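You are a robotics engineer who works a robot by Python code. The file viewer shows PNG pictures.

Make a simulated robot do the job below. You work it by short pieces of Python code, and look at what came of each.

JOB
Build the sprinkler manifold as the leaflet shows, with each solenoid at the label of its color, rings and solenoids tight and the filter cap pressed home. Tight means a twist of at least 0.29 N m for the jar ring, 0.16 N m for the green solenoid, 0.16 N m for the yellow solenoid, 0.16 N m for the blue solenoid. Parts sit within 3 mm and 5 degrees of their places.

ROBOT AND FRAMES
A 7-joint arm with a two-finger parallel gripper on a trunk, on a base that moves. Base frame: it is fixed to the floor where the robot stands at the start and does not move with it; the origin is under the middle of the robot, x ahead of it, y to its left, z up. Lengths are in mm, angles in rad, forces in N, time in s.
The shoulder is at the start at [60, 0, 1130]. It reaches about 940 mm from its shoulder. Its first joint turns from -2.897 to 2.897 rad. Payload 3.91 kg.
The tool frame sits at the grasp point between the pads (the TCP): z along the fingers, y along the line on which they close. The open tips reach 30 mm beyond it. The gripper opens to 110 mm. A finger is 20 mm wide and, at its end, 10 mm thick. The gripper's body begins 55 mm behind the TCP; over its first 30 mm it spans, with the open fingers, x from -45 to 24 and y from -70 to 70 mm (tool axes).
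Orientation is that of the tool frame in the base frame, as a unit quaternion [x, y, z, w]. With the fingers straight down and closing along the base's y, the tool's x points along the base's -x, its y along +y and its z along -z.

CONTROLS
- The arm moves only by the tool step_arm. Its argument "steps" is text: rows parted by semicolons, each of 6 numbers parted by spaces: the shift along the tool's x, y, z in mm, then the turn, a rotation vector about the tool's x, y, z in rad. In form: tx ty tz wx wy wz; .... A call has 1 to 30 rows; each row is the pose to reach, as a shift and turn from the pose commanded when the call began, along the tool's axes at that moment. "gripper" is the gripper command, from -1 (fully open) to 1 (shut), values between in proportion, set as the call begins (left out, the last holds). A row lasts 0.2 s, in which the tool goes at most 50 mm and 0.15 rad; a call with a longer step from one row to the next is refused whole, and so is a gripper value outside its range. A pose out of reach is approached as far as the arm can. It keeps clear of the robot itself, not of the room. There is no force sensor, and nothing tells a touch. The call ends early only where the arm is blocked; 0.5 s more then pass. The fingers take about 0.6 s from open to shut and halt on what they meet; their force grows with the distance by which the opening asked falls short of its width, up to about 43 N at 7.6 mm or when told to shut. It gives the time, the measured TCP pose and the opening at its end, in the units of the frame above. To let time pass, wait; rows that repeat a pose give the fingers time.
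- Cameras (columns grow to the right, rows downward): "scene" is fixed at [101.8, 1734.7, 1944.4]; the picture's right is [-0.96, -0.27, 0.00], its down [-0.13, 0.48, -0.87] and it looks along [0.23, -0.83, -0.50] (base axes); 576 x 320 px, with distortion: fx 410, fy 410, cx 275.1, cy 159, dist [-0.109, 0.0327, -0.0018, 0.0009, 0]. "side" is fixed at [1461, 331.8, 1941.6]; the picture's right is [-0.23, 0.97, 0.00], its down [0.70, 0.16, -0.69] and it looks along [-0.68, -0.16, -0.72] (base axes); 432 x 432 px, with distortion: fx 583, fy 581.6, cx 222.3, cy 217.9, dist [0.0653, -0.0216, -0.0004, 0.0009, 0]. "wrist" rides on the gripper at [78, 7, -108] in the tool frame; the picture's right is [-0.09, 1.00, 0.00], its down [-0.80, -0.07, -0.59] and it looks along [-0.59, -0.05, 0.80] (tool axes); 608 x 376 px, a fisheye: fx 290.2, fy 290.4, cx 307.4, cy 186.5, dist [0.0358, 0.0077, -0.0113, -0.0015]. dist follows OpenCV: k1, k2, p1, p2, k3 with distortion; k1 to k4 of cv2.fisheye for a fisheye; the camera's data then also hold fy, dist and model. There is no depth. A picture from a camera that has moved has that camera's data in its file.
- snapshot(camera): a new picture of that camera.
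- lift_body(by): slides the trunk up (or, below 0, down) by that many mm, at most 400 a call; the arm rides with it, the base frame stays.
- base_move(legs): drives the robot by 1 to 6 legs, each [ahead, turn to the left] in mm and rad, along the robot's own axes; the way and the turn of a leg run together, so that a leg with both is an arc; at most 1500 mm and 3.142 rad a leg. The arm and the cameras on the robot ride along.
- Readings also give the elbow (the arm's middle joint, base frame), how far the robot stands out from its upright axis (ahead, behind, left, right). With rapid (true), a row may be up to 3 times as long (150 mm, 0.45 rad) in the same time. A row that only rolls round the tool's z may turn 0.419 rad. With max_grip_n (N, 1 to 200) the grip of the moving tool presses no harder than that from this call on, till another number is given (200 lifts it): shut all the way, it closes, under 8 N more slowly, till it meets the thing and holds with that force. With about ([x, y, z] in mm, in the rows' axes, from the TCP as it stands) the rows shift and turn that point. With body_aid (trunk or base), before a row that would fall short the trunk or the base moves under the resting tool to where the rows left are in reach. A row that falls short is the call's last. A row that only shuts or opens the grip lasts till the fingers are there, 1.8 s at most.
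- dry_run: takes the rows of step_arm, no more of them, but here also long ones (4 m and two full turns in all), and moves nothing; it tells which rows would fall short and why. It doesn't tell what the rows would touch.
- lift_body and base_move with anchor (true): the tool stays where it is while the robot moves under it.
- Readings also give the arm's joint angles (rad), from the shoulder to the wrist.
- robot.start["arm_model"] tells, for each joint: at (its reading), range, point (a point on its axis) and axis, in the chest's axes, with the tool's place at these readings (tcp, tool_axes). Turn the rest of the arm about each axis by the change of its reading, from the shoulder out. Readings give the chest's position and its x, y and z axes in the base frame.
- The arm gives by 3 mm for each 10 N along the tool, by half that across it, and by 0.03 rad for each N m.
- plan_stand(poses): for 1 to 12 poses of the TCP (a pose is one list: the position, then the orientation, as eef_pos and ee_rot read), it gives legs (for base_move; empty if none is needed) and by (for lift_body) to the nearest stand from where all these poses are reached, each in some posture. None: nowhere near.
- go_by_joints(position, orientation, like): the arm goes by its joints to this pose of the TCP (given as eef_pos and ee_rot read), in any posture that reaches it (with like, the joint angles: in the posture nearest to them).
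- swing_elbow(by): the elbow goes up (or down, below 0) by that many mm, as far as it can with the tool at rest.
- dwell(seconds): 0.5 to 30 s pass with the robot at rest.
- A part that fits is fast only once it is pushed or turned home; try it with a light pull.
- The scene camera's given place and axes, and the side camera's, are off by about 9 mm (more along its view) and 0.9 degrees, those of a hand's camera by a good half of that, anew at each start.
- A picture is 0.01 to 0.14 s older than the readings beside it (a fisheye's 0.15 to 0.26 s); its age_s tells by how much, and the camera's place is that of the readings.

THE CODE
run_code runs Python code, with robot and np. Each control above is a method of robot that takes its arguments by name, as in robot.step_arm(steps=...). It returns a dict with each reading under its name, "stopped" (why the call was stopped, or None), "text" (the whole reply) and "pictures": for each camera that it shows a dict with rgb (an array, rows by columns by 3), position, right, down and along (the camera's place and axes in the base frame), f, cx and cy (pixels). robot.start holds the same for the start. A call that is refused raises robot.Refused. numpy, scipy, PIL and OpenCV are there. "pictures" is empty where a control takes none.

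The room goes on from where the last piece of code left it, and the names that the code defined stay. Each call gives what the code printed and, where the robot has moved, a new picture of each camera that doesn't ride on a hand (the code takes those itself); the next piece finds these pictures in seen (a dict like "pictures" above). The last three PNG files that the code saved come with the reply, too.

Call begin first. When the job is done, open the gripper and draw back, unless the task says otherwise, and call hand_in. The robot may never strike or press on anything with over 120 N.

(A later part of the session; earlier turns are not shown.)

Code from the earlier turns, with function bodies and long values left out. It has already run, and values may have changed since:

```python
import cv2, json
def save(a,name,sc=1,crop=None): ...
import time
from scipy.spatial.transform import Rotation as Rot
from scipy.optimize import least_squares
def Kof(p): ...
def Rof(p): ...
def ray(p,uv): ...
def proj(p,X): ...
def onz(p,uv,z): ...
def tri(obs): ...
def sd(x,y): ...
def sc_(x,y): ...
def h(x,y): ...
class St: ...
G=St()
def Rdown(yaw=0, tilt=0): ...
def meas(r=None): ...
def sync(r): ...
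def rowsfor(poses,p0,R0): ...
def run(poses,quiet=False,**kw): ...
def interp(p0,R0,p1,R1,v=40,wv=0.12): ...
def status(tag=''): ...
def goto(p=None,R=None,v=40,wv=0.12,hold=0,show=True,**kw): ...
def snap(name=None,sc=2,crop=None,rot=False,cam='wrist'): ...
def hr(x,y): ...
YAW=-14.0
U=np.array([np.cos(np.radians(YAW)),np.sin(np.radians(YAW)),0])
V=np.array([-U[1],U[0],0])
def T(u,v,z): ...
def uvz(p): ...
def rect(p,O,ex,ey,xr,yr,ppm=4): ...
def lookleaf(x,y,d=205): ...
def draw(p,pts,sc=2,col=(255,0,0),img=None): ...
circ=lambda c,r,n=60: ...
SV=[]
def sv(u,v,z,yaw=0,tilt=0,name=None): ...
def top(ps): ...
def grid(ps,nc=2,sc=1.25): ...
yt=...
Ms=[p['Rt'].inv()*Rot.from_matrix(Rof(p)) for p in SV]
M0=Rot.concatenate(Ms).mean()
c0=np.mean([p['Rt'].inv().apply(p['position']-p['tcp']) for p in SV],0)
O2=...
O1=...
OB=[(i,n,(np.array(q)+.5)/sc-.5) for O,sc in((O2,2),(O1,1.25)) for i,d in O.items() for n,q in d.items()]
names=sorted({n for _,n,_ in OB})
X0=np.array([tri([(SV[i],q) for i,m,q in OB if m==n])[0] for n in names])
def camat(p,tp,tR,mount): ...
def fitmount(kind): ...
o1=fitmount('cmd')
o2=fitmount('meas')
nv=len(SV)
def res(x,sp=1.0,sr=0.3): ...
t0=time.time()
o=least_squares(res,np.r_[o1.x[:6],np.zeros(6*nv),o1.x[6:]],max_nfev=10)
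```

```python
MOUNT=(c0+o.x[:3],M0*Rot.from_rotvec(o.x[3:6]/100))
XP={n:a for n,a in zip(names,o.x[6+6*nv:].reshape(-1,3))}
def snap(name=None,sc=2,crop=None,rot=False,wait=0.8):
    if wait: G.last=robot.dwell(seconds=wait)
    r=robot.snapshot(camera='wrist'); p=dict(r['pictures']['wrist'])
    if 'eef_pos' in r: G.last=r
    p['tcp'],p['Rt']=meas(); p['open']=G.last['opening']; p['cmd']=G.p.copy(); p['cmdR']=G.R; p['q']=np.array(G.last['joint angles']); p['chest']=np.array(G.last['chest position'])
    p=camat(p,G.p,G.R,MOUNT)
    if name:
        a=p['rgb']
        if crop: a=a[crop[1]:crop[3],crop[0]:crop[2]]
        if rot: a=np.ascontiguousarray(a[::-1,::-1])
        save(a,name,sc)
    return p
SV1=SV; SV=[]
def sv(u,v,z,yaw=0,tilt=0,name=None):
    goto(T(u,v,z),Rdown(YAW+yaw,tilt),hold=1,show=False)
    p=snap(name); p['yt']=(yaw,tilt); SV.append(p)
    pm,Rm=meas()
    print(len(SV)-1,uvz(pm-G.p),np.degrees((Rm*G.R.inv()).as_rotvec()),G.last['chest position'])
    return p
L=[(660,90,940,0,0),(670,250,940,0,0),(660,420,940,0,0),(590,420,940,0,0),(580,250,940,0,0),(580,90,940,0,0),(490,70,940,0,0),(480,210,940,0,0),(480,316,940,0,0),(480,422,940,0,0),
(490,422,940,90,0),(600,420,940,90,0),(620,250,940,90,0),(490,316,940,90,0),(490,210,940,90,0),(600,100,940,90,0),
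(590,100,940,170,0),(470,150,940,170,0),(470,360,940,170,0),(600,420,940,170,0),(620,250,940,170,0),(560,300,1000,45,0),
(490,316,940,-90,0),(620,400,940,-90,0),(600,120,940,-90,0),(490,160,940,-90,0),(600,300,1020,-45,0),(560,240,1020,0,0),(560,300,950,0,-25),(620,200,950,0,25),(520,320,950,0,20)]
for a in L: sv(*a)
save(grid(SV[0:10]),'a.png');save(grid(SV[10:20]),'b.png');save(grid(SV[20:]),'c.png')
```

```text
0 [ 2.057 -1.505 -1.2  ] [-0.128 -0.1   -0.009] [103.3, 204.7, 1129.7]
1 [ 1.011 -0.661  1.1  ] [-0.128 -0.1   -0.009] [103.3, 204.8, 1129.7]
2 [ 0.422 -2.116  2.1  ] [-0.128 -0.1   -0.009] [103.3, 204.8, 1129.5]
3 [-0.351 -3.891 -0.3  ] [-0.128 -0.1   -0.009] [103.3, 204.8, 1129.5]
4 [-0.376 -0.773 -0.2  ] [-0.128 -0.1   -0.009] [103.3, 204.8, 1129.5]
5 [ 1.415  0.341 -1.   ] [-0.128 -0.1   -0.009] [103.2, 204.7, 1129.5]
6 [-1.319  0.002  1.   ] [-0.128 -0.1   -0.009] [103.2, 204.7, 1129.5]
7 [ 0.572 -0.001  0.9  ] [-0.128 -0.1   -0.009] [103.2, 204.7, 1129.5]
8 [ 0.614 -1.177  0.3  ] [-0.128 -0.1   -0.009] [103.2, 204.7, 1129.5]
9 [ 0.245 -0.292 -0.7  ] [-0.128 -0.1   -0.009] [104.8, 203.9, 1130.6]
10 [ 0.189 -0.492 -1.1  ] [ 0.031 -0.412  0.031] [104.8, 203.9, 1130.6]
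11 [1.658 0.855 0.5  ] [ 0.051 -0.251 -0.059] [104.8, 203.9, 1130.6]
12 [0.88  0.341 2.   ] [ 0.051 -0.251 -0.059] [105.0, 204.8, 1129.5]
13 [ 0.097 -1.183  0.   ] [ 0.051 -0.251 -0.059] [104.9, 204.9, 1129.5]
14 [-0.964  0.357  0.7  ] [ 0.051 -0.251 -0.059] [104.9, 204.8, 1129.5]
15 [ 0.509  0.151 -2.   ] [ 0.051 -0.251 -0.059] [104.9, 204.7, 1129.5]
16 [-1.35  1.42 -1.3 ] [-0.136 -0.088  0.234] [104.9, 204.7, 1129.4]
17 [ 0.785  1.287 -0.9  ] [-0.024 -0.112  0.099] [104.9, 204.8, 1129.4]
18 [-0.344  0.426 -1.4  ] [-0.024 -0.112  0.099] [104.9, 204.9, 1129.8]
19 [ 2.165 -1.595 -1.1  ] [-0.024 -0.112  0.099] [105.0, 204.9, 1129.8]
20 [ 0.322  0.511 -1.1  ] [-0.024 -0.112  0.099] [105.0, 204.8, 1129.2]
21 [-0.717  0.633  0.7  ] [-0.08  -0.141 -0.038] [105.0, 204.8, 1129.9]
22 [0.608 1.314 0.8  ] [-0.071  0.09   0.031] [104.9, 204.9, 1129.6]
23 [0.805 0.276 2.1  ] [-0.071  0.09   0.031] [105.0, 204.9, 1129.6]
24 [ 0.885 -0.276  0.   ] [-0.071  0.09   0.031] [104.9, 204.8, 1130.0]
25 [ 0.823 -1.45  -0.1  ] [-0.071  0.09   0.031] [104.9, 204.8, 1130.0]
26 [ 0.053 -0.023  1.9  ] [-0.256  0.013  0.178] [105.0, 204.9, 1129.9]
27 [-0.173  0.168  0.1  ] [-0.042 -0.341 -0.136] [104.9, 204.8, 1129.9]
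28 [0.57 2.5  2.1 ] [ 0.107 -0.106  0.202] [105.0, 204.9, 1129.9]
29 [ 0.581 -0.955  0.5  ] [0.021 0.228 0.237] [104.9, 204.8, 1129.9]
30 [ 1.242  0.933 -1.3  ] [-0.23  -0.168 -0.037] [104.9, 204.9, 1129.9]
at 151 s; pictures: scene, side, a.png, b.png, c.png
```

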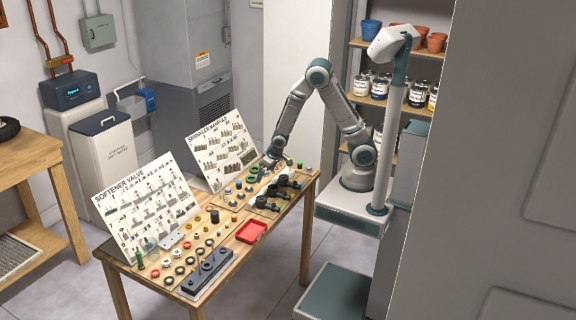

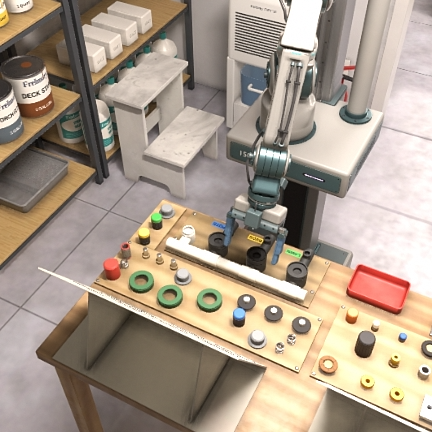

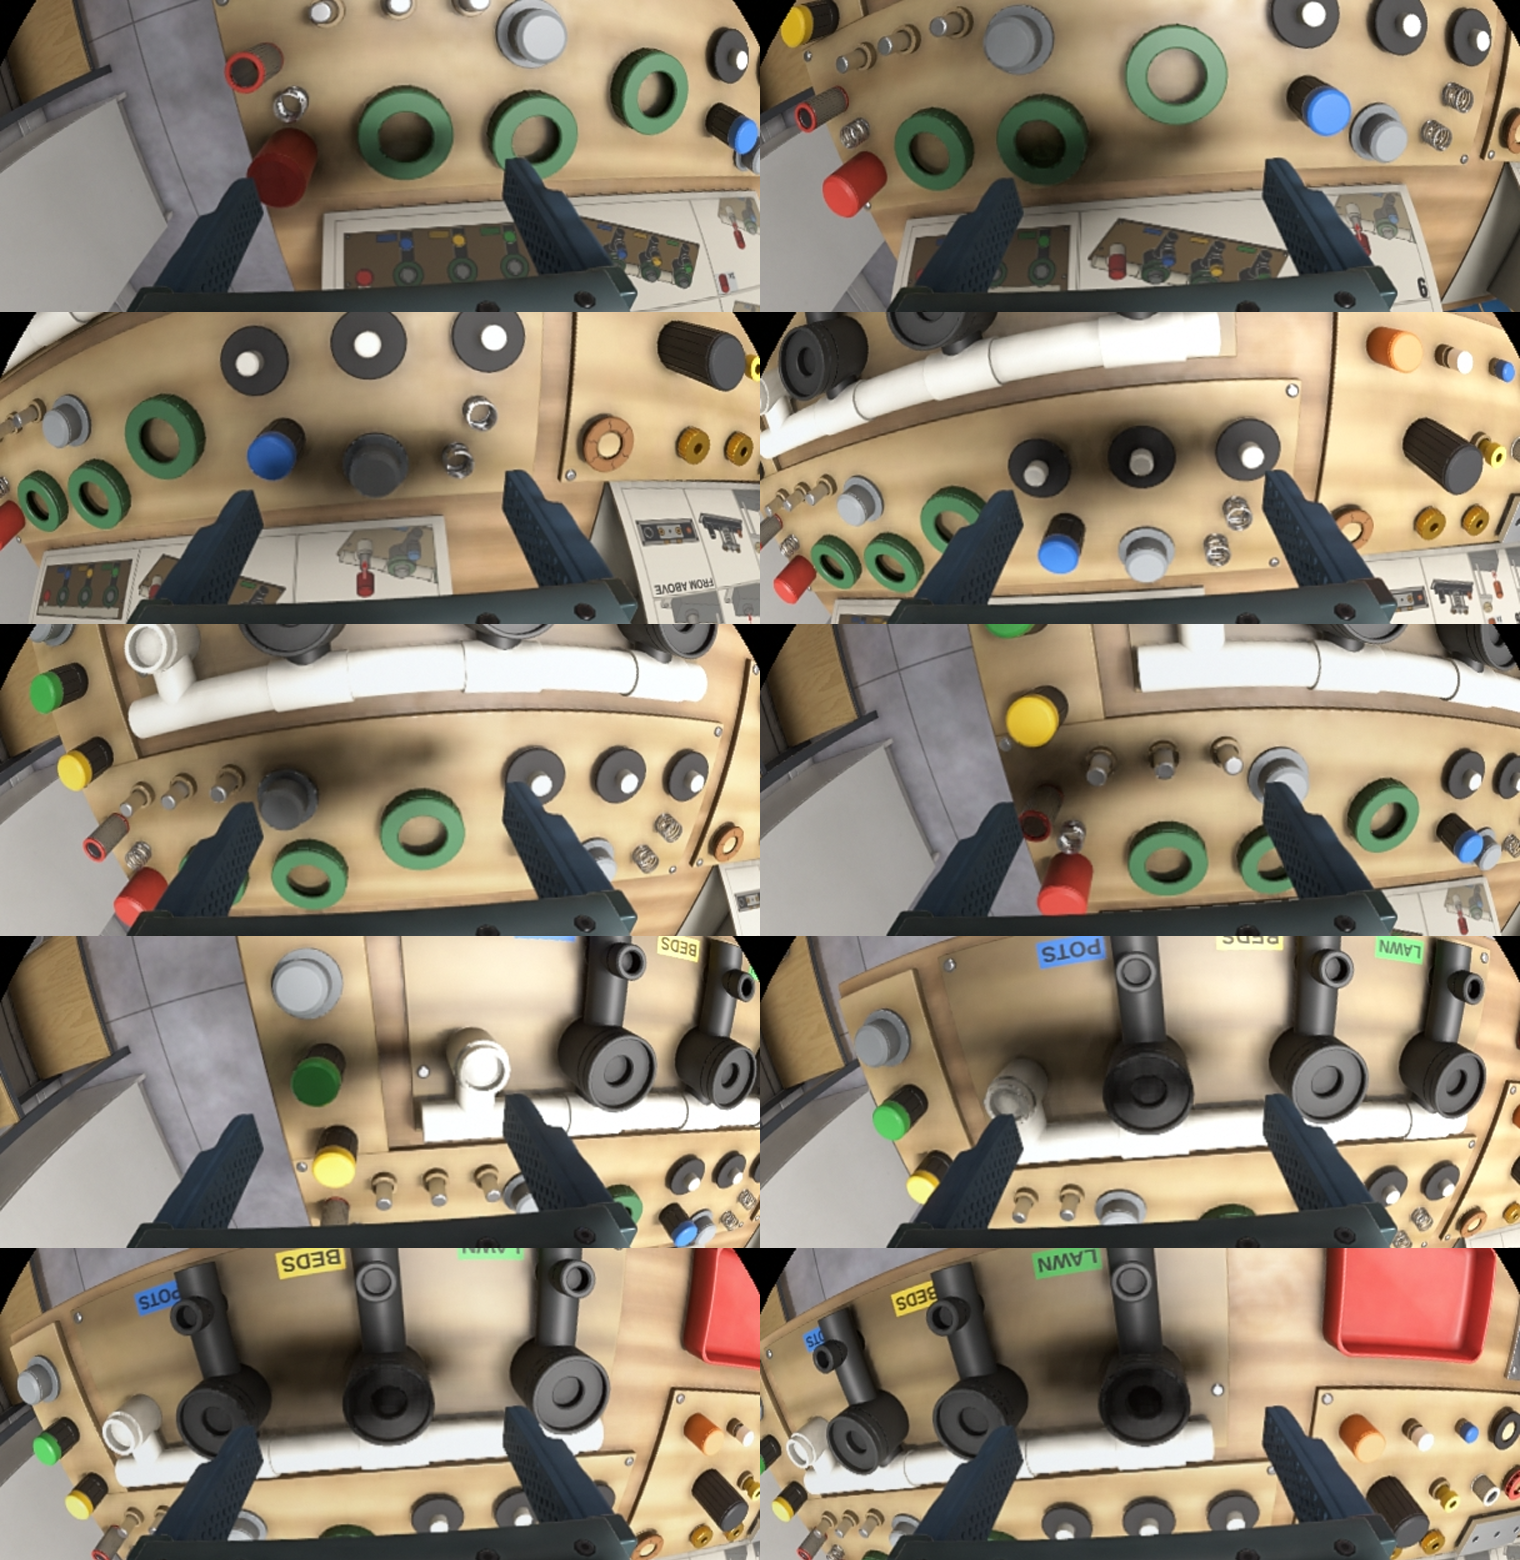

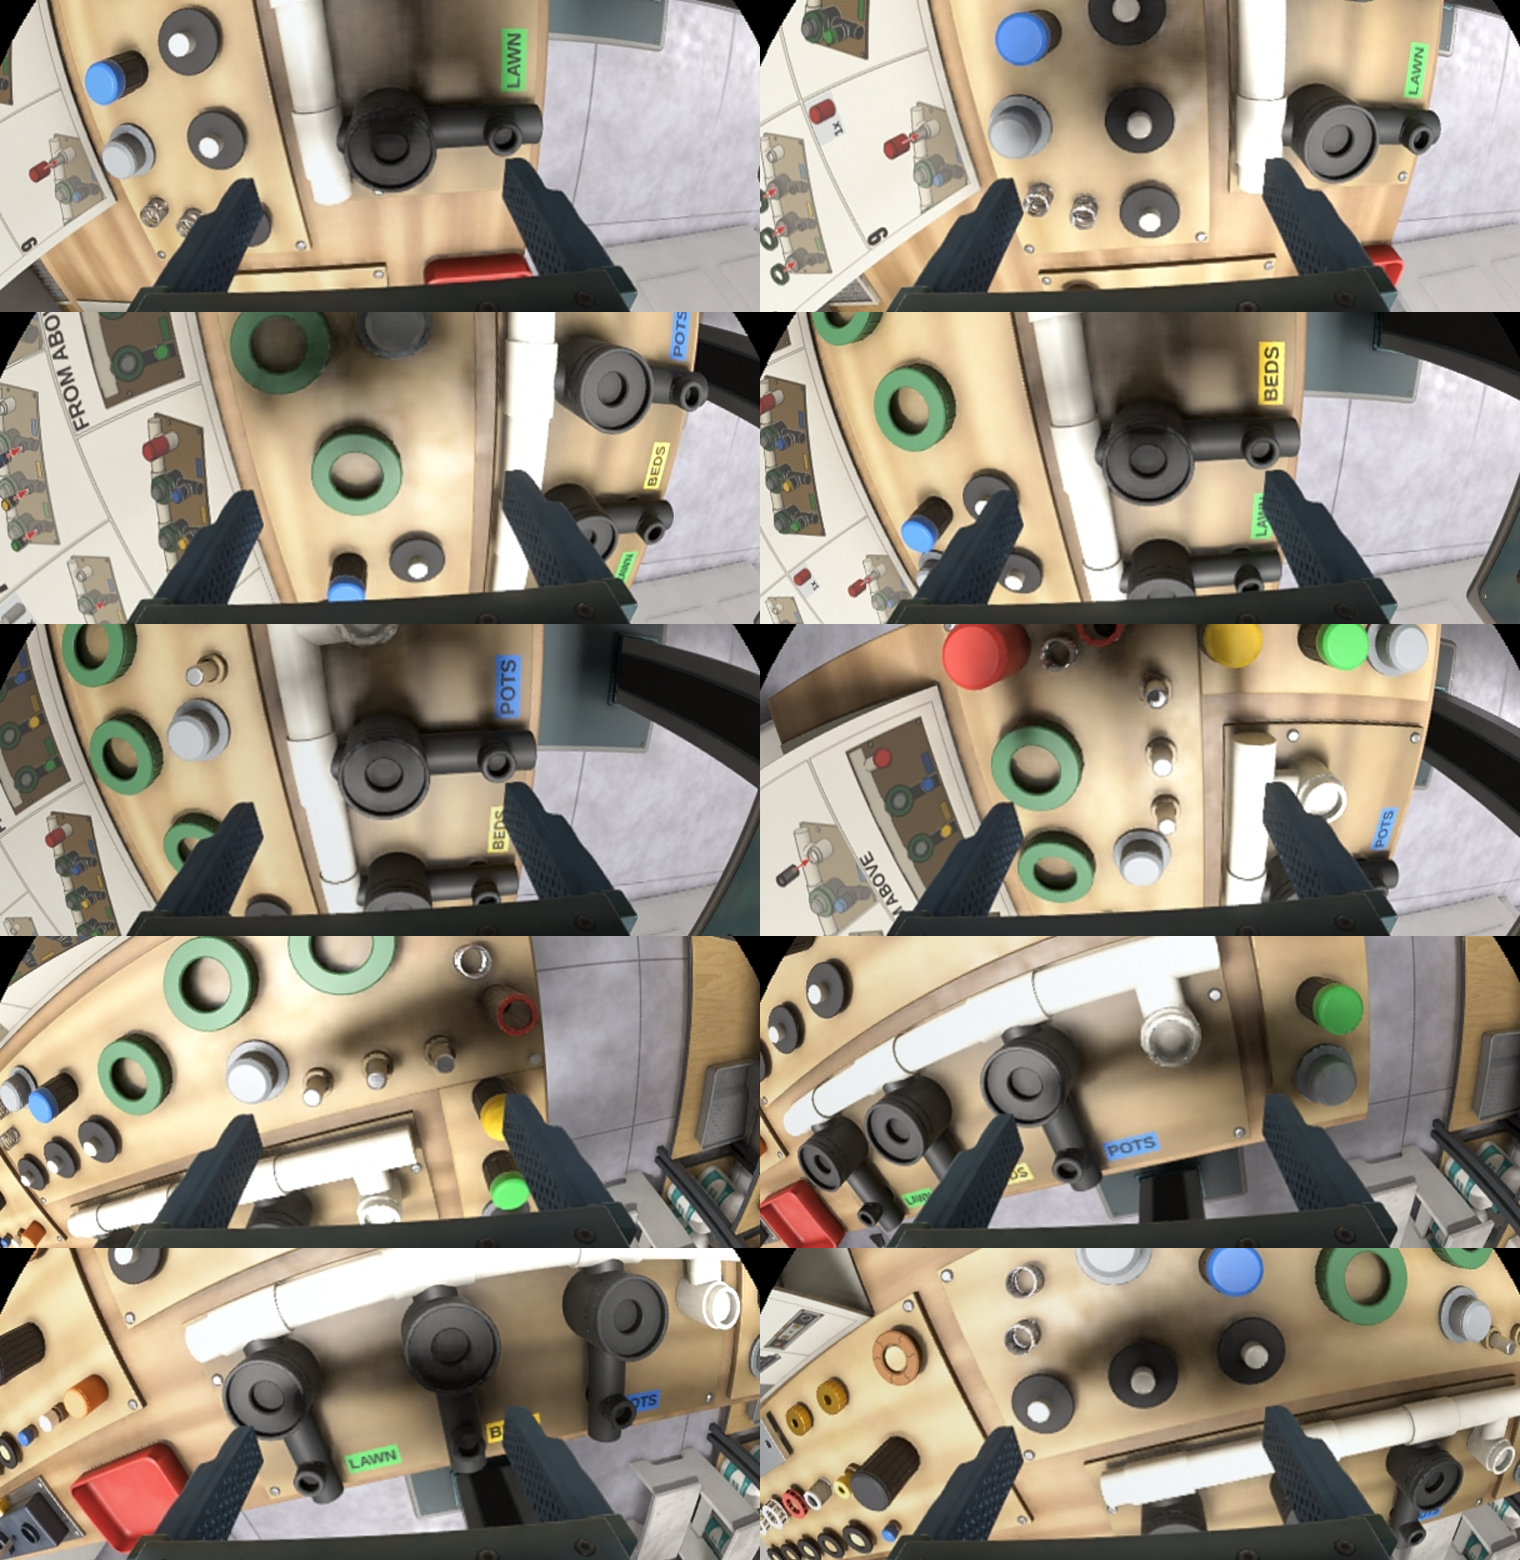

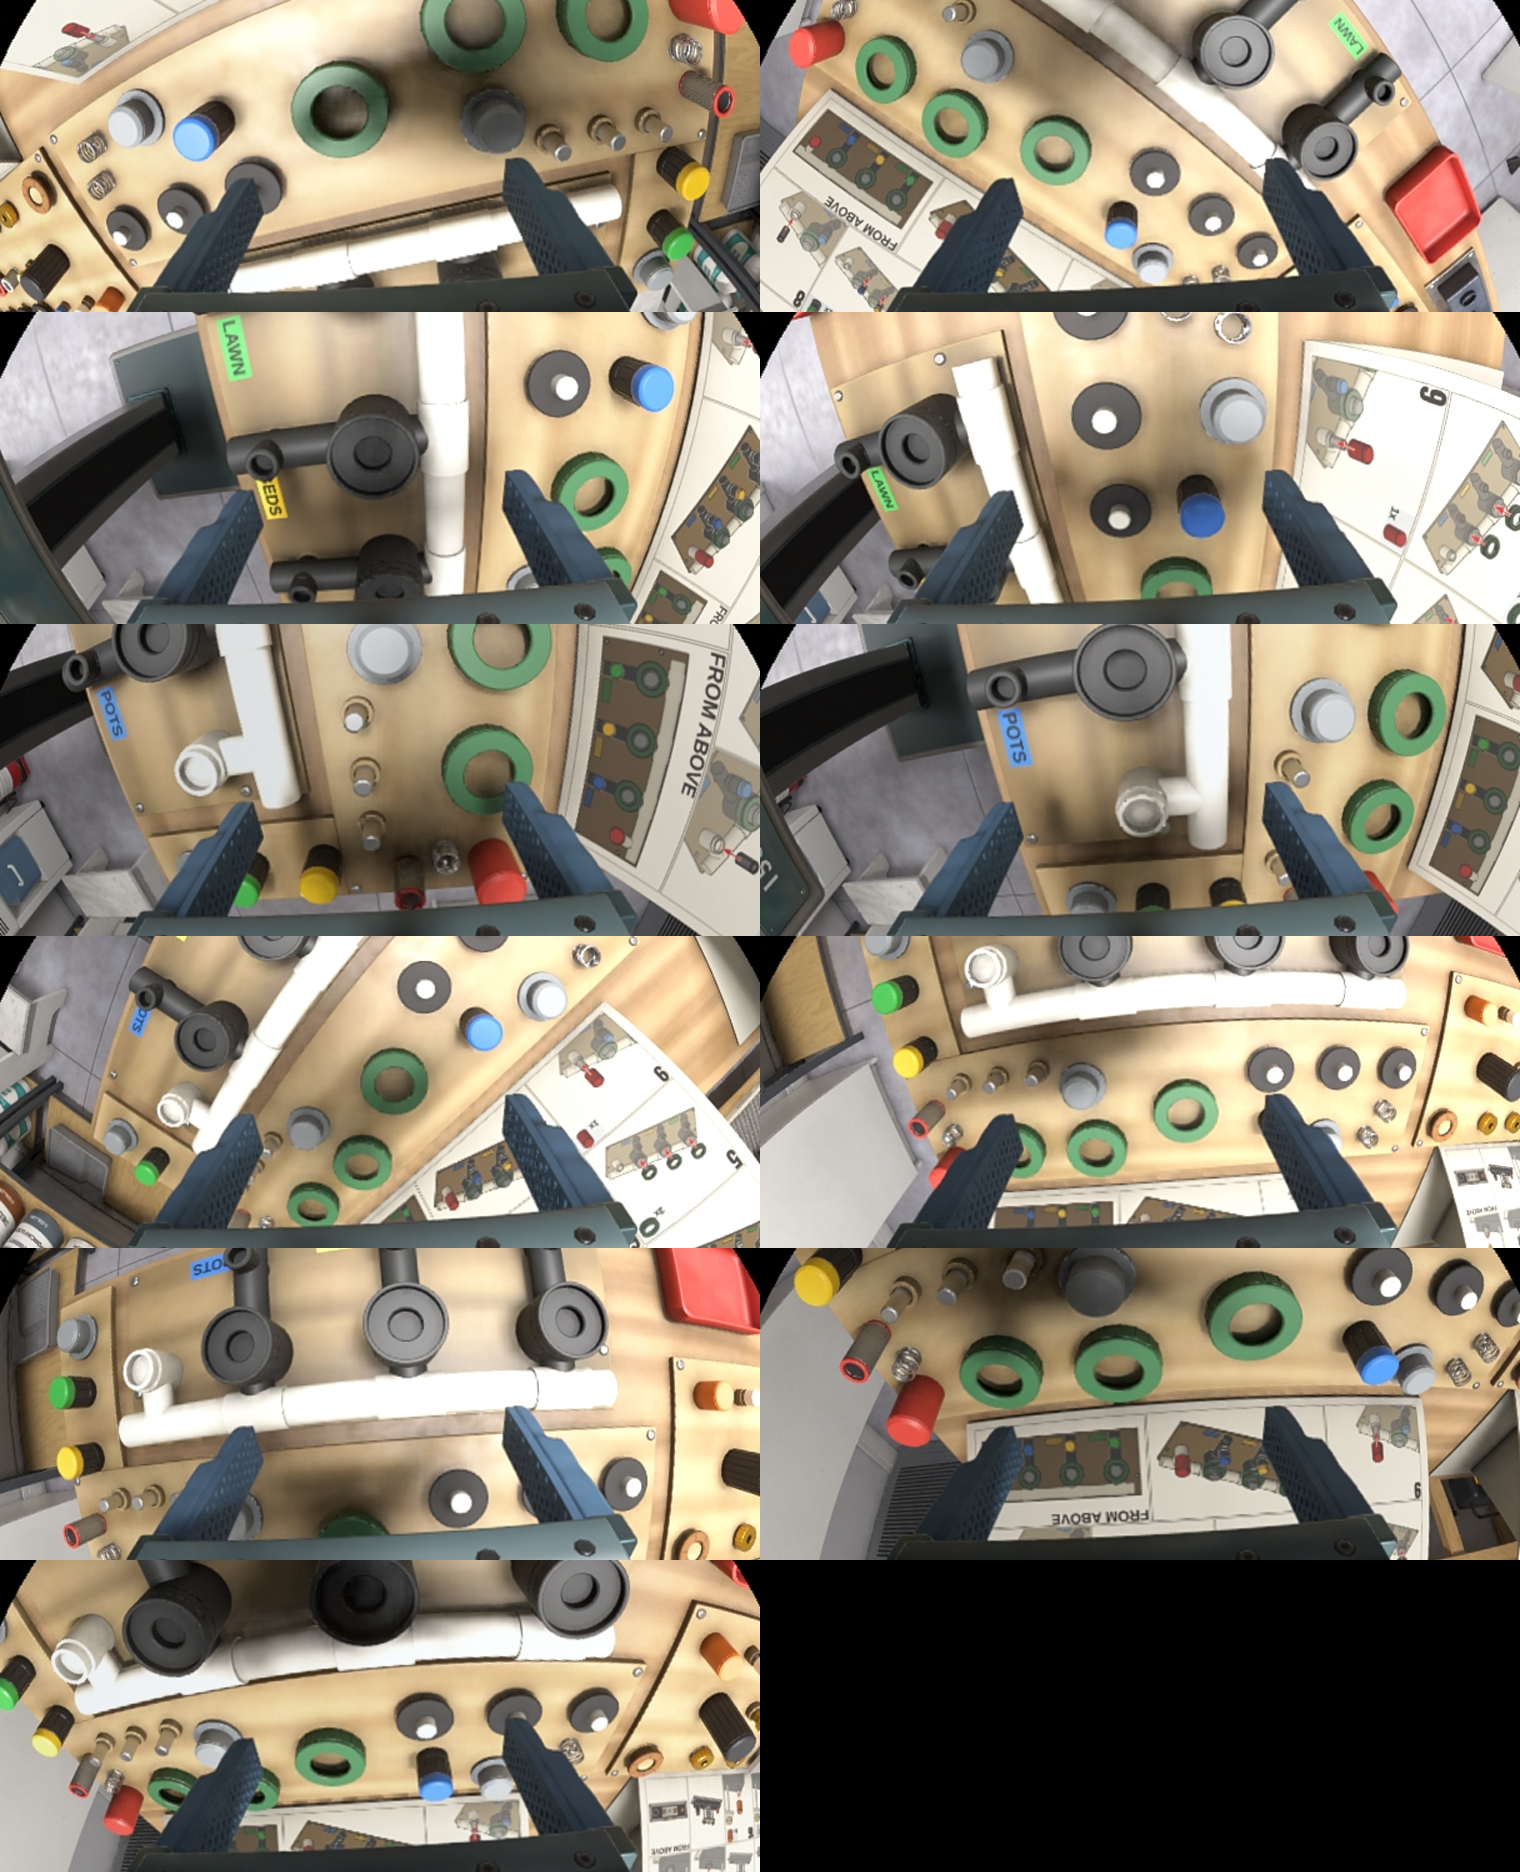

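```python
O3={0:dict(R1=(406,138),R2=(534,138),R3=(654,96),B2=(541,38),F=(243,73),S1=(287,107),RC=(277,180)),
1:dict(R1=(170,151),R2=(281,143),R3=(417,77),B2=(249,44),B3=(627,141),F=(48,116),RC=(81,193)),
2:dict(R3=(162,127),B3=(375,160),S2=(482,104),S3=(459,152)),19:dict(S2=(260,90),S3=(262,31)),
16:dict(S1=(472,23),F=(517,78),B2=(249,141),R3=(130,141),R2=(207,51)),15:dict(RC=(213,31),S1=(295,26),B1=(644,25)),
6:dict(B1=(302,50),VB=(622,135),VY=(734,139)),7:dict(VB=(389,154),VY=(570,150),VG=(696,146),B1=(118,104)),8:dict(VB=(213,173),VY=(389,157),VG=(571,145)),9:dict(VG=(385,157),VY=(212,173)),13:dict(VY=(389,149)),14:dict(VB=(382,151)),20:dict(B3=(128,124))}
for n in sorted({n for d in O3.values() for n in d}):
    X,e=tri([(SV[i],(np.array(d[n])+.5)/1.25-.5) for i,d in O3.items() if n in d]); XP[n]=X; print(n,uvz(X),np.abs(e).max())
def ortho(p,c,half=35,ppm=6):
    # top view on the horizontal plane through c; u up, v left
    return rect(p,np.array(c,float),-V,-U,(-half,half),(-half,half),ppm)
def best(c,n=4,views=None):
    views=views or SV
    sc=[]
    for i,p in enumerate(views):
        q=proj(p,c); 
        ok=(30<q[0]<578) and 25<q[1]<200 and MASK[int(q[1])-15:int(q[1])+20,int(q[0])-20:int(q[0])+20].all()
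        sc.append(np.linalg.norm(p['position']-c) if ok else 1e9)
    return [i for i in np.argsort(sc)[:n] if sc[i]<1e9]
MASK=np.ones((376,608),np.uint8)
for poly in [[(200,138),(214,168),(186,236),(100,240),(122,220),(158,168),(186,142)],[(402,122),(422,122),(455,150),(495,208),(515,235),(425,225),(398,160)],[(0,376),(90,270),(108,225),(300,222),(500,208),(608,376)]]:
    cv2.fillPoly(MASK,[np.array(poly)],0)
MASK[cv2.GaussianBlur(np.max([p['rgb'].max(2) for p in SV],0),(5,5),0)<25]=0
MASK=cv2.erode(MASK,np.ones((5,5),np.uint8))
def sheet(ns,half=35,ppm=4,n=5):
    rows=[]
    for nm in ns:
        ims=[]
        for i in best(XP[nm],n):
            a=ortho(SV[i],XP[nm],half,ppm).copy(); m=int(half*ppm)
            cv2.drawMarker(a,(m,m),(255,0,0),cv2.MARKER_CROSS,8); cv2.putText(a,'%s %d'%(nm,i),(3,14),0,.5,(255,0,0),1); ims.append(a)
        while len(ims)<n: ims.append(ims[0]*0)
        rows.append(np.hstack(ims))
    return np.vstack(rows)
save(sheet(['VY','R3','B2','D2','SB']),'a.png');save(sheet(['portY','WS','P2','S2','F','RC'],20,7),'b.png')
```

```text
B1 [435.118  31.746 837.403] 2.4
B2 [606.961 182.335 841.012] 2.9
B3 [679.278 415.341 839.234] 1.7
F [611.672  20.801 857.602] 1.8
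R1 [665.885 105.222 838.045] 0.0
R2 [670.441 186.541 836.15 ] 2.4
R3 [638.043 273.861 836.103] 1.3
RC [676.728  26.235 861.208] 2.7
S1 [641.026  33.631 832.653] 1.9
S2 [645.529 480.762 840.319] 0.2
S3 [677.502 467.933 837.179] 0.2
VB [486.875 214.355 861.193] 2.9
VG [484.399 425.352 861.14 ] 3.6
VY [485.302 319.813 863.024] 3.0
at 151 s; pictures: a.png, b.png
```

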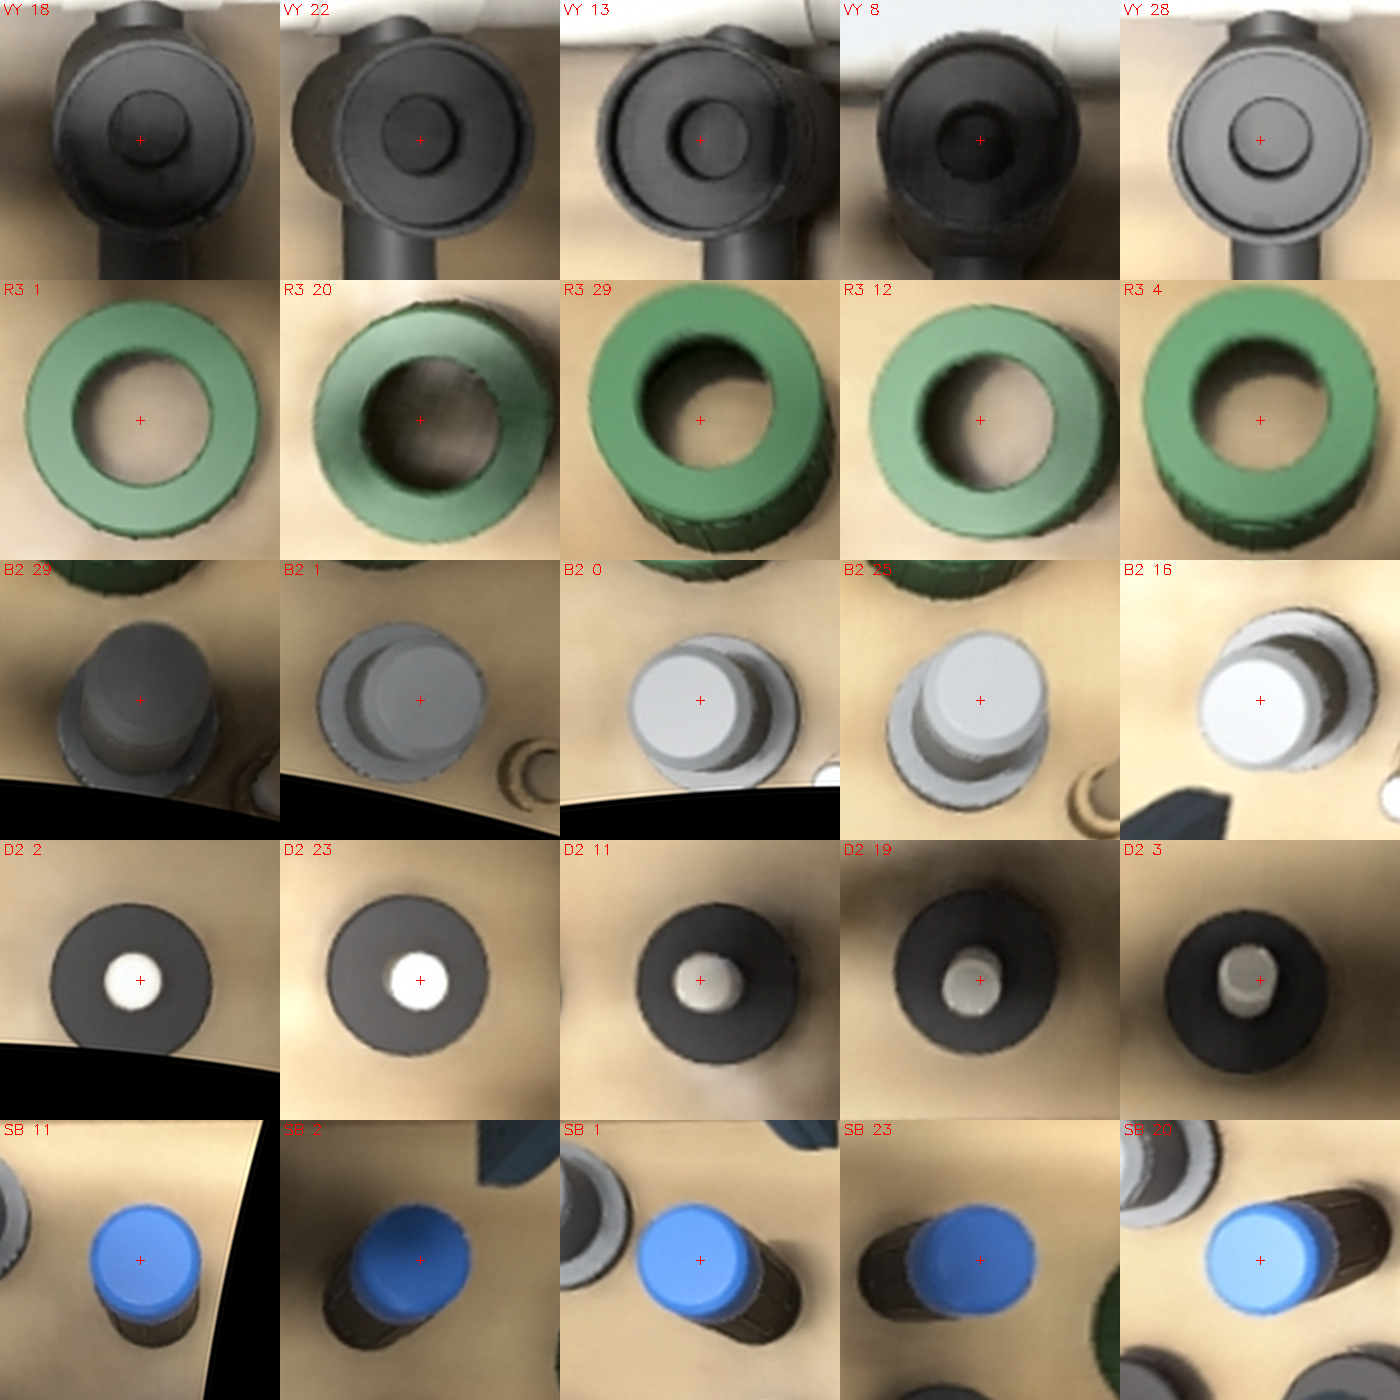

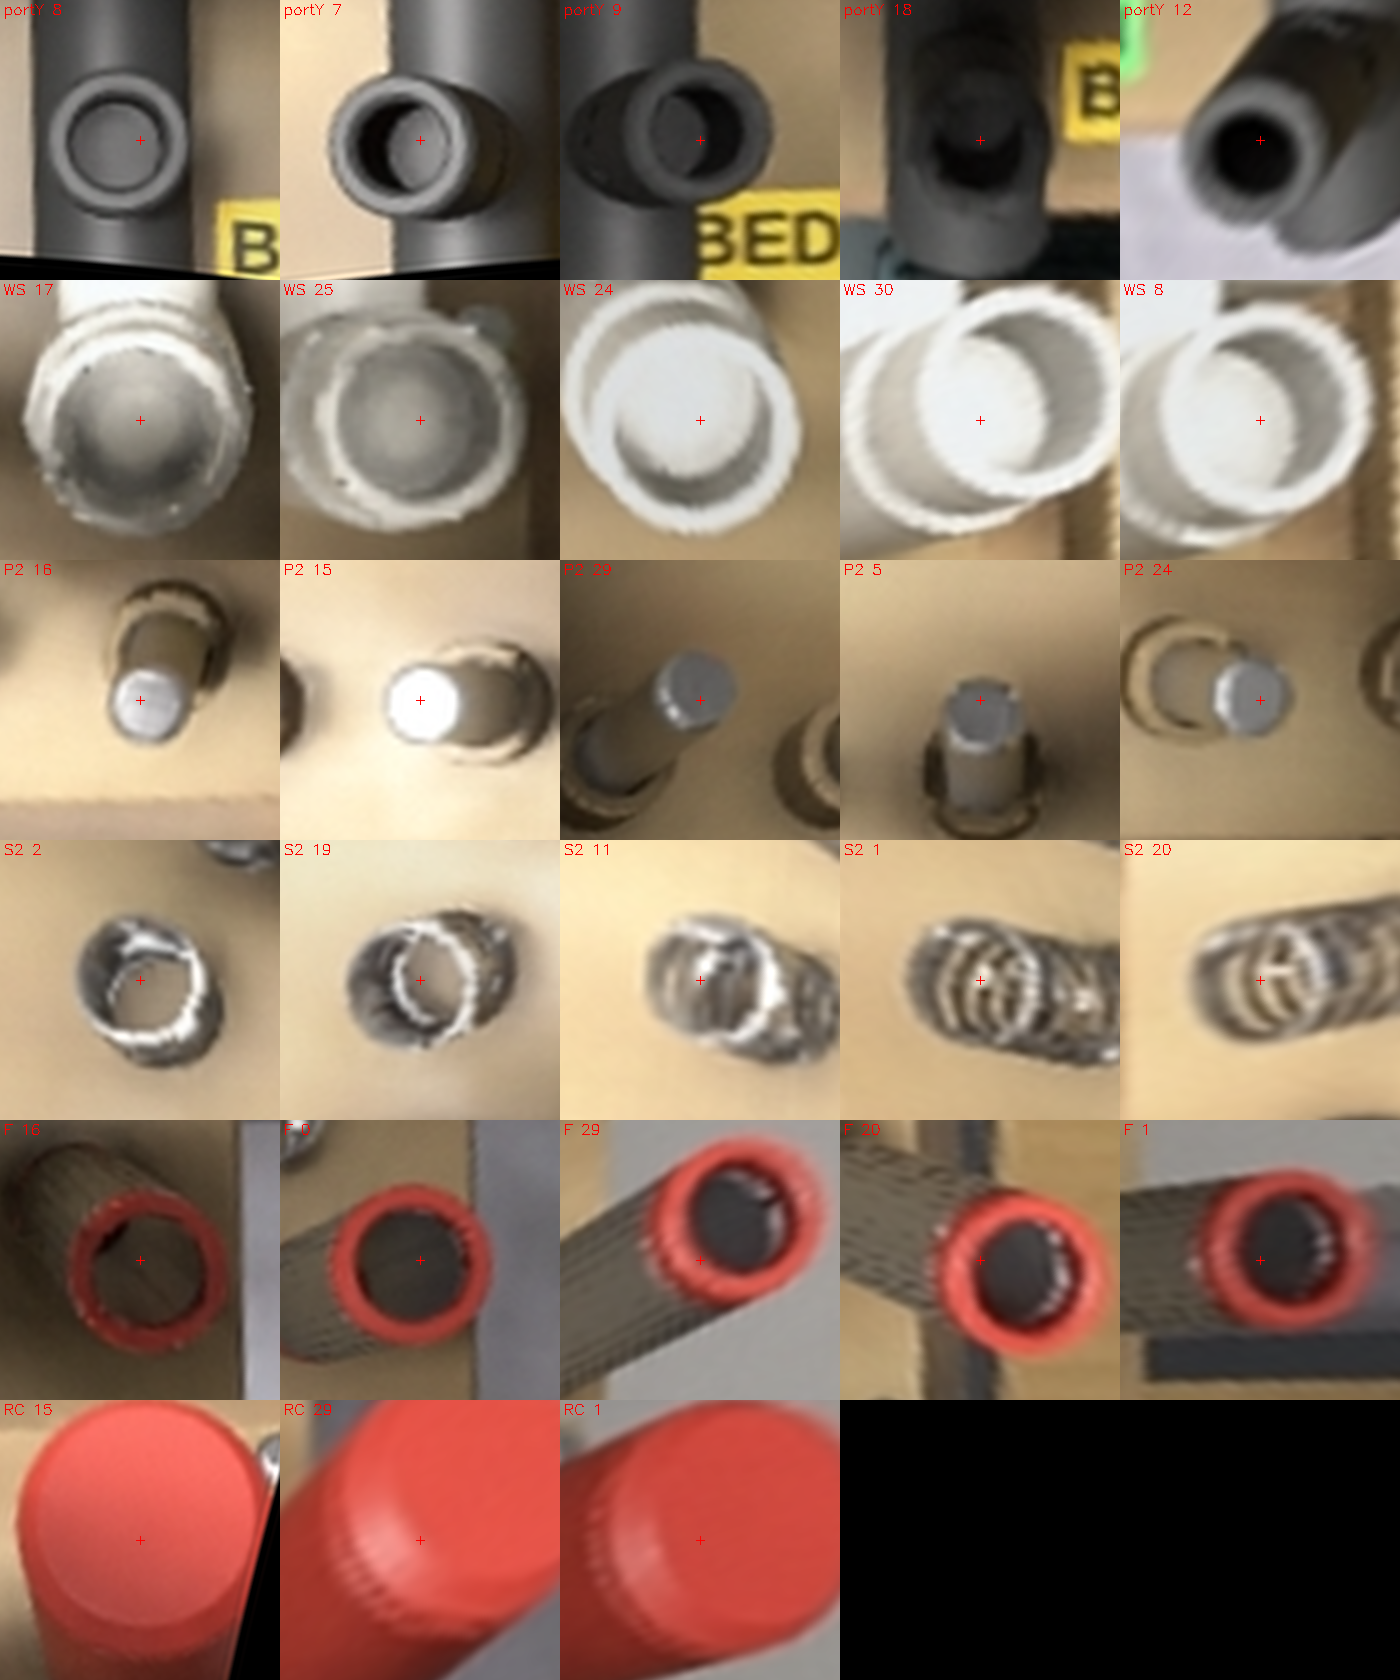

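```python
from scipy.ndimage import map_coordinates
import scipy.sparse as sps
def prep(p):
    if 'f32' not in p: p['f32']=cv2.GaussianBlur(np.sqrt(p['rgb'].astype(np.float32)+10)*16,(0,0),0.5)
    return p['f32']
def samp(img,uv):
    sh=uv.shape[:-1]; uv=uv.reshape(-1,2)
    return np.stack([map_coordinates(img[...,k],[uv[:,1],uv[:,0]],order=1,mode='nearest') for k in range(3)],-1).reshape(*sh,3)
def cpts(c,r,th): return np.asarray(c)+r*np.c_[np.cos(th),np.sin(th),np.zeros(len(th))]
def edges(p,c,r,rng=2.0,side=None,n=None,mask=None,thr=5):
    mask=MASK if mask is None else mask
    n=n or int(max(20,min(72,r*3.5))); th=np.arange(n)*2*np.pi/n
    if side:
        d=np.asarray(c)-p['position']; a=np.arctan2(d[1],d[0]); off=np.hypot(d[0],d[1])/abs(d[2])
        if off>0.12:
            k=np.cos(th-a)*(1 if side=='far' else -1)>-0.25; th=th[k]
    q=proj(p,cpts(c,r,th)); tg=proj(p,cpts(c,r,th+.01))-q; tg/=np.linalg.norm(tg,axis=1)[:,None]
    nn=np.c_[tg[:,1],-tg[:,0]]; o=proj(p,cpts(c,r+.1,th))-q; nn*=np.sign((nn*o).sum(1))[:,None]
    ok=(q[:,0]>3)&(q[:,0]<604)&(q[:,1]>3)&(q[:,1]<372)
    ok[ok]=mask[q[ok,1].astype(int),q[ok,0].astype(int)]>0
    if ok.sum()<3: return None
    q,nn,tg,th=q[ok],nn[ok],tg[ok],th[ok]
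    ss=np.arange(-rng-1,rng+1.01,0.25); img=prep(p)
    pr=sum(samp(img,q[:,None]+ss[None,:,None]*nn[:,None]+t*tg[:,None]) for t in(-.7,0,.7))/3
    g=np.linalg.norm(pr[:,4:]-pr[:,:-4],axis=2)/np.sqrt(3); s2=ss[2:-2]
    gw=g*np.exp(-0.5*(s2/(1.2*rng))**2); k=gw[:,1:-1].argmax(1)+1; i=np.arange(len(k))
    # climb to the plain peak
    for _ in range(3):
        k=np.clip(k+((g[i,np.minimum(k+1,len(s2)-1)]>g[i,k]).astype(int)-(g[i,np.maximum(k-1,0)]>g[i,k])),1,len(s2)-2)
    a,b,cc=g[i,k-1],g[i,k],g[i,k+1]; good=(b>=a)&(b>=cc)&(b>thr)
    s=s2[k]+0.25*np.clip(0.5*(a-cc)/(a-2*b+cc-1e-9),-1,1)
    if good.sum()<3: return None
    return th[good],(q+s[:,None]*nn)[good],nn[good],np.minimum(1,b[good]/20)
def coarse(p,circs,rng=4,st=0.5,mask=None):
    # common xy shift that puts the circles on edges
    mask=MASK if mask is None else mask
    gs=np.arange(-rng,rng+.01,st); D=np.array([(x,y,0) for x in gs for y in gs]); sc=np.zeros(len(D)); img=prep(p); cnt=0
    for c,r,side in circs:
        th=np.arange(36)*np.pi/18; q=proj(p,cpts(c,r,th))
        ok=(q[:,0]>5)&(q[:,0]<602)&(q[:,1]>5)&(q[:,1]<370); ok[ok]=mask[q[ok,1].astype(int),q[ok,0].astype(int)]>0
        if ok.sum()<20: continue
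        th=th[ok]; cnt+=1
        A=samp(img,proj(p,(cpts(c,r+.6,th)[None]+D[:,None]).reshape(-1,3))); B=samp(img,proj(p,(cpts(c,r-.6,th)[None]+D[:,None]).reshape(-1,3)))
        sc+=np.sqrt(np.linalg.norm(A-B,axis=1)).reshape(len(D),-1).mean(1)
    return (D[sc.argmax()],sc.max()) if cnt else (None,0)
# features: name -> (object, z key, r key, side)
PAR={}
for n in XP: PAR[n+'.x'],PAR[n+'.y']=XP[n][:2]
PAR.update({'zD':826,'rD':22.3,'zDb':842,'rDb':7.1,'zR':839,'rRi':17,'rRo':29.2,'zV':865,'rVi':22.8,'rVo':25,'zVh':861,'rVh':10,'zS':858,'rS':13.6,'zP':851.5,'rP':5.3,'zp':858,'rpi':7,'rpo':10,'zF':863,'rFi':8.3,'rFo':11.3,'zB':826,'rB':21.8,'zBt':844,'rBt':13.3})
FE=[]
for n in('D1','D2','D3'): FE+=[(n,'zD','rD','far'),(n,'zDb','rDb','far')]
for n in('R1','R2','R3'): FE+=[(n,'zR','rRi',None),(n,'zR','rRo','far')]
for n in('VB','VY','VG'): FE+=[(n,'zV','rVo','far'),(n,'zVh','rVh',None)]
for n in('SB','SY','SG'): FE+=[(n,'zS','rS','far')]
for n in('P1','P2','P3'): FE+=[(n,'zP','rP',None)]
for n in('portB','portY','portG'): FE+=[(n,'zp','rpi',None),(n,'zp','rpo','far')]
for n in('B1','B2','B3'): FE+=[(n,'zB','rB','near'),(n,'zBt','rBt',None)]
FE+=[('F','zF','rFi',None)]
def cen(f,P=None): P=P or PAR; return np.array([P[f[0]+'.x'],P[f[0]+'.y'],P[f[1]]])
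DV=np.zeros((len(SV),6))
def camv(i,d=None,mount=None):
    p=SV[i]; prep(p); d=DV[i] if d is None else d
    return camat(p,p['cmd']+d[:3],Rot.from_rotvec(np.radians(d[3:]))*p['cmdR'],mount or MOUNT)
def collect(crs,rng):
    E=[]
    for i in range(len(SV)):
        p=camv(i)
        for n in sorted({f[0] for f in FE}):
            fs=[f for f in FE if f[0]==n]; q=proj(p,cen(fs[0]))
            if not(20<q[0]<590 and -5<q[1]<225) or np.linalg.norm(cen(fs[0])-p['position'])>330: continue
            sh=np.zeros(3)
            if crs:
                sh,sc=coarse(p,[(cen(f),PAR[f[2]],f[3]) for f in fs],crs)
                if sh is None: continue
            for f in fs:
                e=edges(p,cen(f)+sh,PAR[f[2]],rng,f[3])
                if e is not None: E.append((i,f,e))
    return E
def BA(E,sp=0.7,sr=0.1,it=4,fs=0.4):
    global MOUNT,DV
    keys=sorted({k for _,f,_ in E for k in(f[0]+'.x',f[0]+'.y',f[1],f[2])}); ki={k:j for j,k in enumerate(keys)}
    nv=len(SV); N=6+6*nv+len(keys)
    for _ in range(it):
        H=np.eye(N)*1e-6; b=np.zeros(N); allr=[]
        for i in range(nv):
            Ei=[x for x in E if x[0]==i]
            if not Ei: continue
            X=np.vstack([cpts(cen(f),PAR[f[2]],e[0]) for _,f,e in Ei]); q=np.vstack([e[1] for *_,e in Ei]); nn=np.vstack([e[2] for *_,e in Ei]); w=np.concatenate([e[3] for *_,e in Ei])
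            rf=lambda p,X=X:((proj(p,X)-q)*nn).sum(1)
            p=camv(i); r0=rf(p); J=np.zeros((len(r0),N)); hh=1e-3
            for k in range(6):
                d=np.zeros(6); d[k]=hh
                J[:,k]=(rf(camv(i,None,(MOUNT[0]+d[:3],MOUNT[1]*Rot.from_rotvec(np.radians(d[3:])))))-r0)/hh
                J[:,6+6*i+k]=(rf(camv(i,DV[i]+d))-r0)/hh
            JX=np.stack([(rf(p,X+hh*np.eye(3)[k])-r0)/hh for k in range(3)],1); a=0
            for _,f,e in Ei:
                s=slice(a,a+len(e[0])); a+=len(e[0])
                J[s,ki[f[0]+'.x']+6+6*nv]=JX[s,0];J[s,ki[f[0]+'.y']+6+6*nv]=JX[s,1];J[s,ki[f[1]]+6+6*nv]=JX[s,2];J[s,ki[f[2]]+6+6*nv]=JX[s,0]*np.cos(e[0])+JX[s,1]*np.sin(e[0])
            w=w/(1+(r0/fs)**2)/0.6**2; H+=J.T@(J*w[:,None]); b+=J.T@(w*r0); allr.append(r0)
        pr=np.tile([1/sp**2]*3+[1/sr**2]*3,nv); idx=np.arange(6,6+6*nv); H[idx,idx]+=pr; b[idx]+=pr*DV.ravel()
        dx=-np.linalg.solve(H,b)
        MOUNT=(MOUNT[0]+dx[:3],MOUNT[1]*Rot.from_rotvec(np.radians(dx[3:6]))); DV=DV+dx[6:6+6*nv].reshape(-1,6)
        for k in keys: PAR[k]+=dx[6+6*nv+ki[k]]
    r=np.concatenate(allr); print('n',len(r),'med',np.median(np.abs(r)),'mount',MOUNT[0],np.degrees((M0.inv()*MOUNT[1]).as_rotvec()),'sd',np.sqrt(np.diag(np.linalg.inv(H))[:6]))
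t0=time.time()
E=collect(4,1.5);BA(E,it=8,fs=1.5);print(time.time()-t0)
E=collect(1.5,1.5);BA(E,fs=.7)
E=collect(0,1.5);BA(E)
E=collect(0,1.2);BA(E)
print({k:round(v,2) for k,v in PAR.items() if '.' not in k})
for i,d in enumerate(DV): print(i,SV[i]['yt'],uvz(SV[i]['cmd']),uvz(d[:3]),uvz(d[3:]))
```

```text
n 11586 med 0.3817159570885886 mount [  76.169   10.383 -110.012] [ 0.011 -0.277 -0.46 ] sd [0.172 0.163 1.025 0.028 0.039 0.047]
3.5564489364624023
n 11840 med 0.28791649201494973 mount [  76.491   10.305 -109.579] [-0.052 -0.249 -0.477] sd [0.174 0.165 1.026 0.029 0.039 0.047]
n 12484 med 0.2458096293306276 mount [  76.488   10.297 -109.442] [-0.056 -0.254 -0.468] sd [0.174 0.166 1.027 0.028 0.039 0.047]
n 12269 med 0.21622402566087917 mount [  76.451   10.277 -109.329] [-0.048 -0.257 -0.456] sd [0.173 0.165 1.027 0.028 0.039 0.047]
{'zD': np.float64(836.44), 'rD': np.float64(21.36), 'zDb': np.float64(847.09), 'rDb': np.float64(7.13), 'zR': np.float64(842.9), 'rRi': np.float64(16.29), 'rRo': np.float64(29.08), 'zV': np.float64(870.12), 'rVi': 22.8, 'rVo': np.float64(25.03), 'zVh': np.float64(863.42), 'rVh': np.float64(10.27), 'zS': np.float64(863.31), 'rS': np.float64(13.77), 'zP': np.float64(854.54), 'rP': np.float64(5.38), 'zp': np.float64(862.36), 'rpi': np.float64(6.3), 'rpo': np.float64(10.23), 'zF': np.float64(867.03), 'rFi': np.float64(7.95), 'rFo': 11.3, 'zB': np.float64(829.07), 'rB': np.float64(21.04), 'zBt': np.float64(847.63), 'rBt': np.float64(14.51)}
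0 (0, 0) [660.  90. 940.] [ 1.753 -1.527 -0.752] [-0.073  0.016 -0.048]
1 (0, 0) [670. 250. 940.] [-0.313 -1.174  0.003] [-0.029 -0.052 -0.085]
2 (0, 0) [660. 420. 940.] [ 0.137 -0.802  0.841] [-0.025  0.005 -0.058]
3 (0, 0) [590. 420. 940.] [-1.204 -1.765  0.071] [-0.071  0.041 -0.065]
4 (0, 0) [580. 250. 940.] [-1.373 -1.175 -0.885] [-0.037  0.018 -0.077]
5 (0, 0) [580.  90. 940.] [1.471 0.639 0.115] [-0.011 -0.096 -0.029]
6 (0, 0) [490.  70. 940.] [-0.217  0.772  0.12 ] [ 0.008  0.068 -0.06 ]
7 (0, 0) [480. 210. 940.] [ 0.649 -0.071  0.873] [ 0.014  0.07  -0.086]
8 (0, 0) [480. 316. 940.] [ 0.718 -1.306 -0.07 ] [ 0.049 -0.043  0.013]
9 (0, 0) [480. 422. 940.] [-0.724  0.107 -0.349] [ 0.016 -0.042  0.05 ]
10 (90, 0) [490. 422. 940.] [-0.317 -0.579  0.422] [-0.012 -0.029 -0.094]
11 (90, 0) [600. 420. 940.] [0.101 1.337 0.437] [ 0.015  0.019 -0.064]
12 (90, 0) [620. 250. 940.] [0.089 0.566 1.022] [ 0.07   0.062 -0.092]
13 (90, 0) [490. 316. 940.] [-0.23  -0.387  0.478] [-0.018  0.019 -0.03 ]
14 (90, 0) [490. 210. 940.] [-1.239  0.019 -0.068] [-0.025 -0.005 -0.029]
15 (90, 0) [600. 100. 940.] [-0.504  0.801 -2.097] [ 0.056  0.025 -0.011]
16 (170, 0) [590. 100. 940.] [ 0.263  0.928 -0.797] [-0.075 -0.     0.075]
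17 (170, 0) [470. 150. 940.] [ 0.64  -0.1   -0.388] [ 0.126 -0.09   0.039]
18 (170, 0) [470. 360. 940.] [-0.675  0.761 -0.092] [ 0.085 -0.012  0.118]
19 (170, 0) [600. 420. 940.] [ 1.059 -1.89  -1.331] [-0.006  0.014  0.103]
20 (170, 0) [620. 250. 940.] [-0.31   0.825 -0.954] [ 0.054 -0.023  0.064]
21 (45, 0) [ 560.  300. 1000.] [-0.183  0.229  0.69 ] [ 0.063 -0.052  0.013]
22 (-90, 0) [490. 316. 940.] [0.157 0.519 0.288] [ 0.024 -0.032  0.035]
23 (-90, 0) [620. 400. 940.] [0.877 0.465 1.404] [-0.016 -0.036 -0.032]
24 (-90, 0) [600. 120. 940.] [-0.415 -0.646  0.086] [-0.034  0.04  -0.008]
25 (-90, 0) [490. 160. 940.] [ 0.013 -0.241 -0.078] [ 0.061 -0.08  -0.077]
26 (-45, 0) [ 600.  300. 1020.] [0.654 0.693 1.698] [-0.021 -0.008  0.182]
27 (0, 0) [ 560.  240. 1020.] [-0.113 -0.24   0.516] [ 0.036 -0.05  -0.184]
28 (0, -25) [560. 300. 950.] [-0.423  1.639  0.694] [0.195 0.039 0.151]
29 (0, 25) [620. 200. 950.] [-0.533  0.713  0.44 ] [-0.019  0.182  0.169]
30 (0, 20) [520. 320. 950.] [ 0.193  0.889 -2.336] [-0.055 -0.084  0.039]
at 151 s; pictures: none, as the robot has not moved
```

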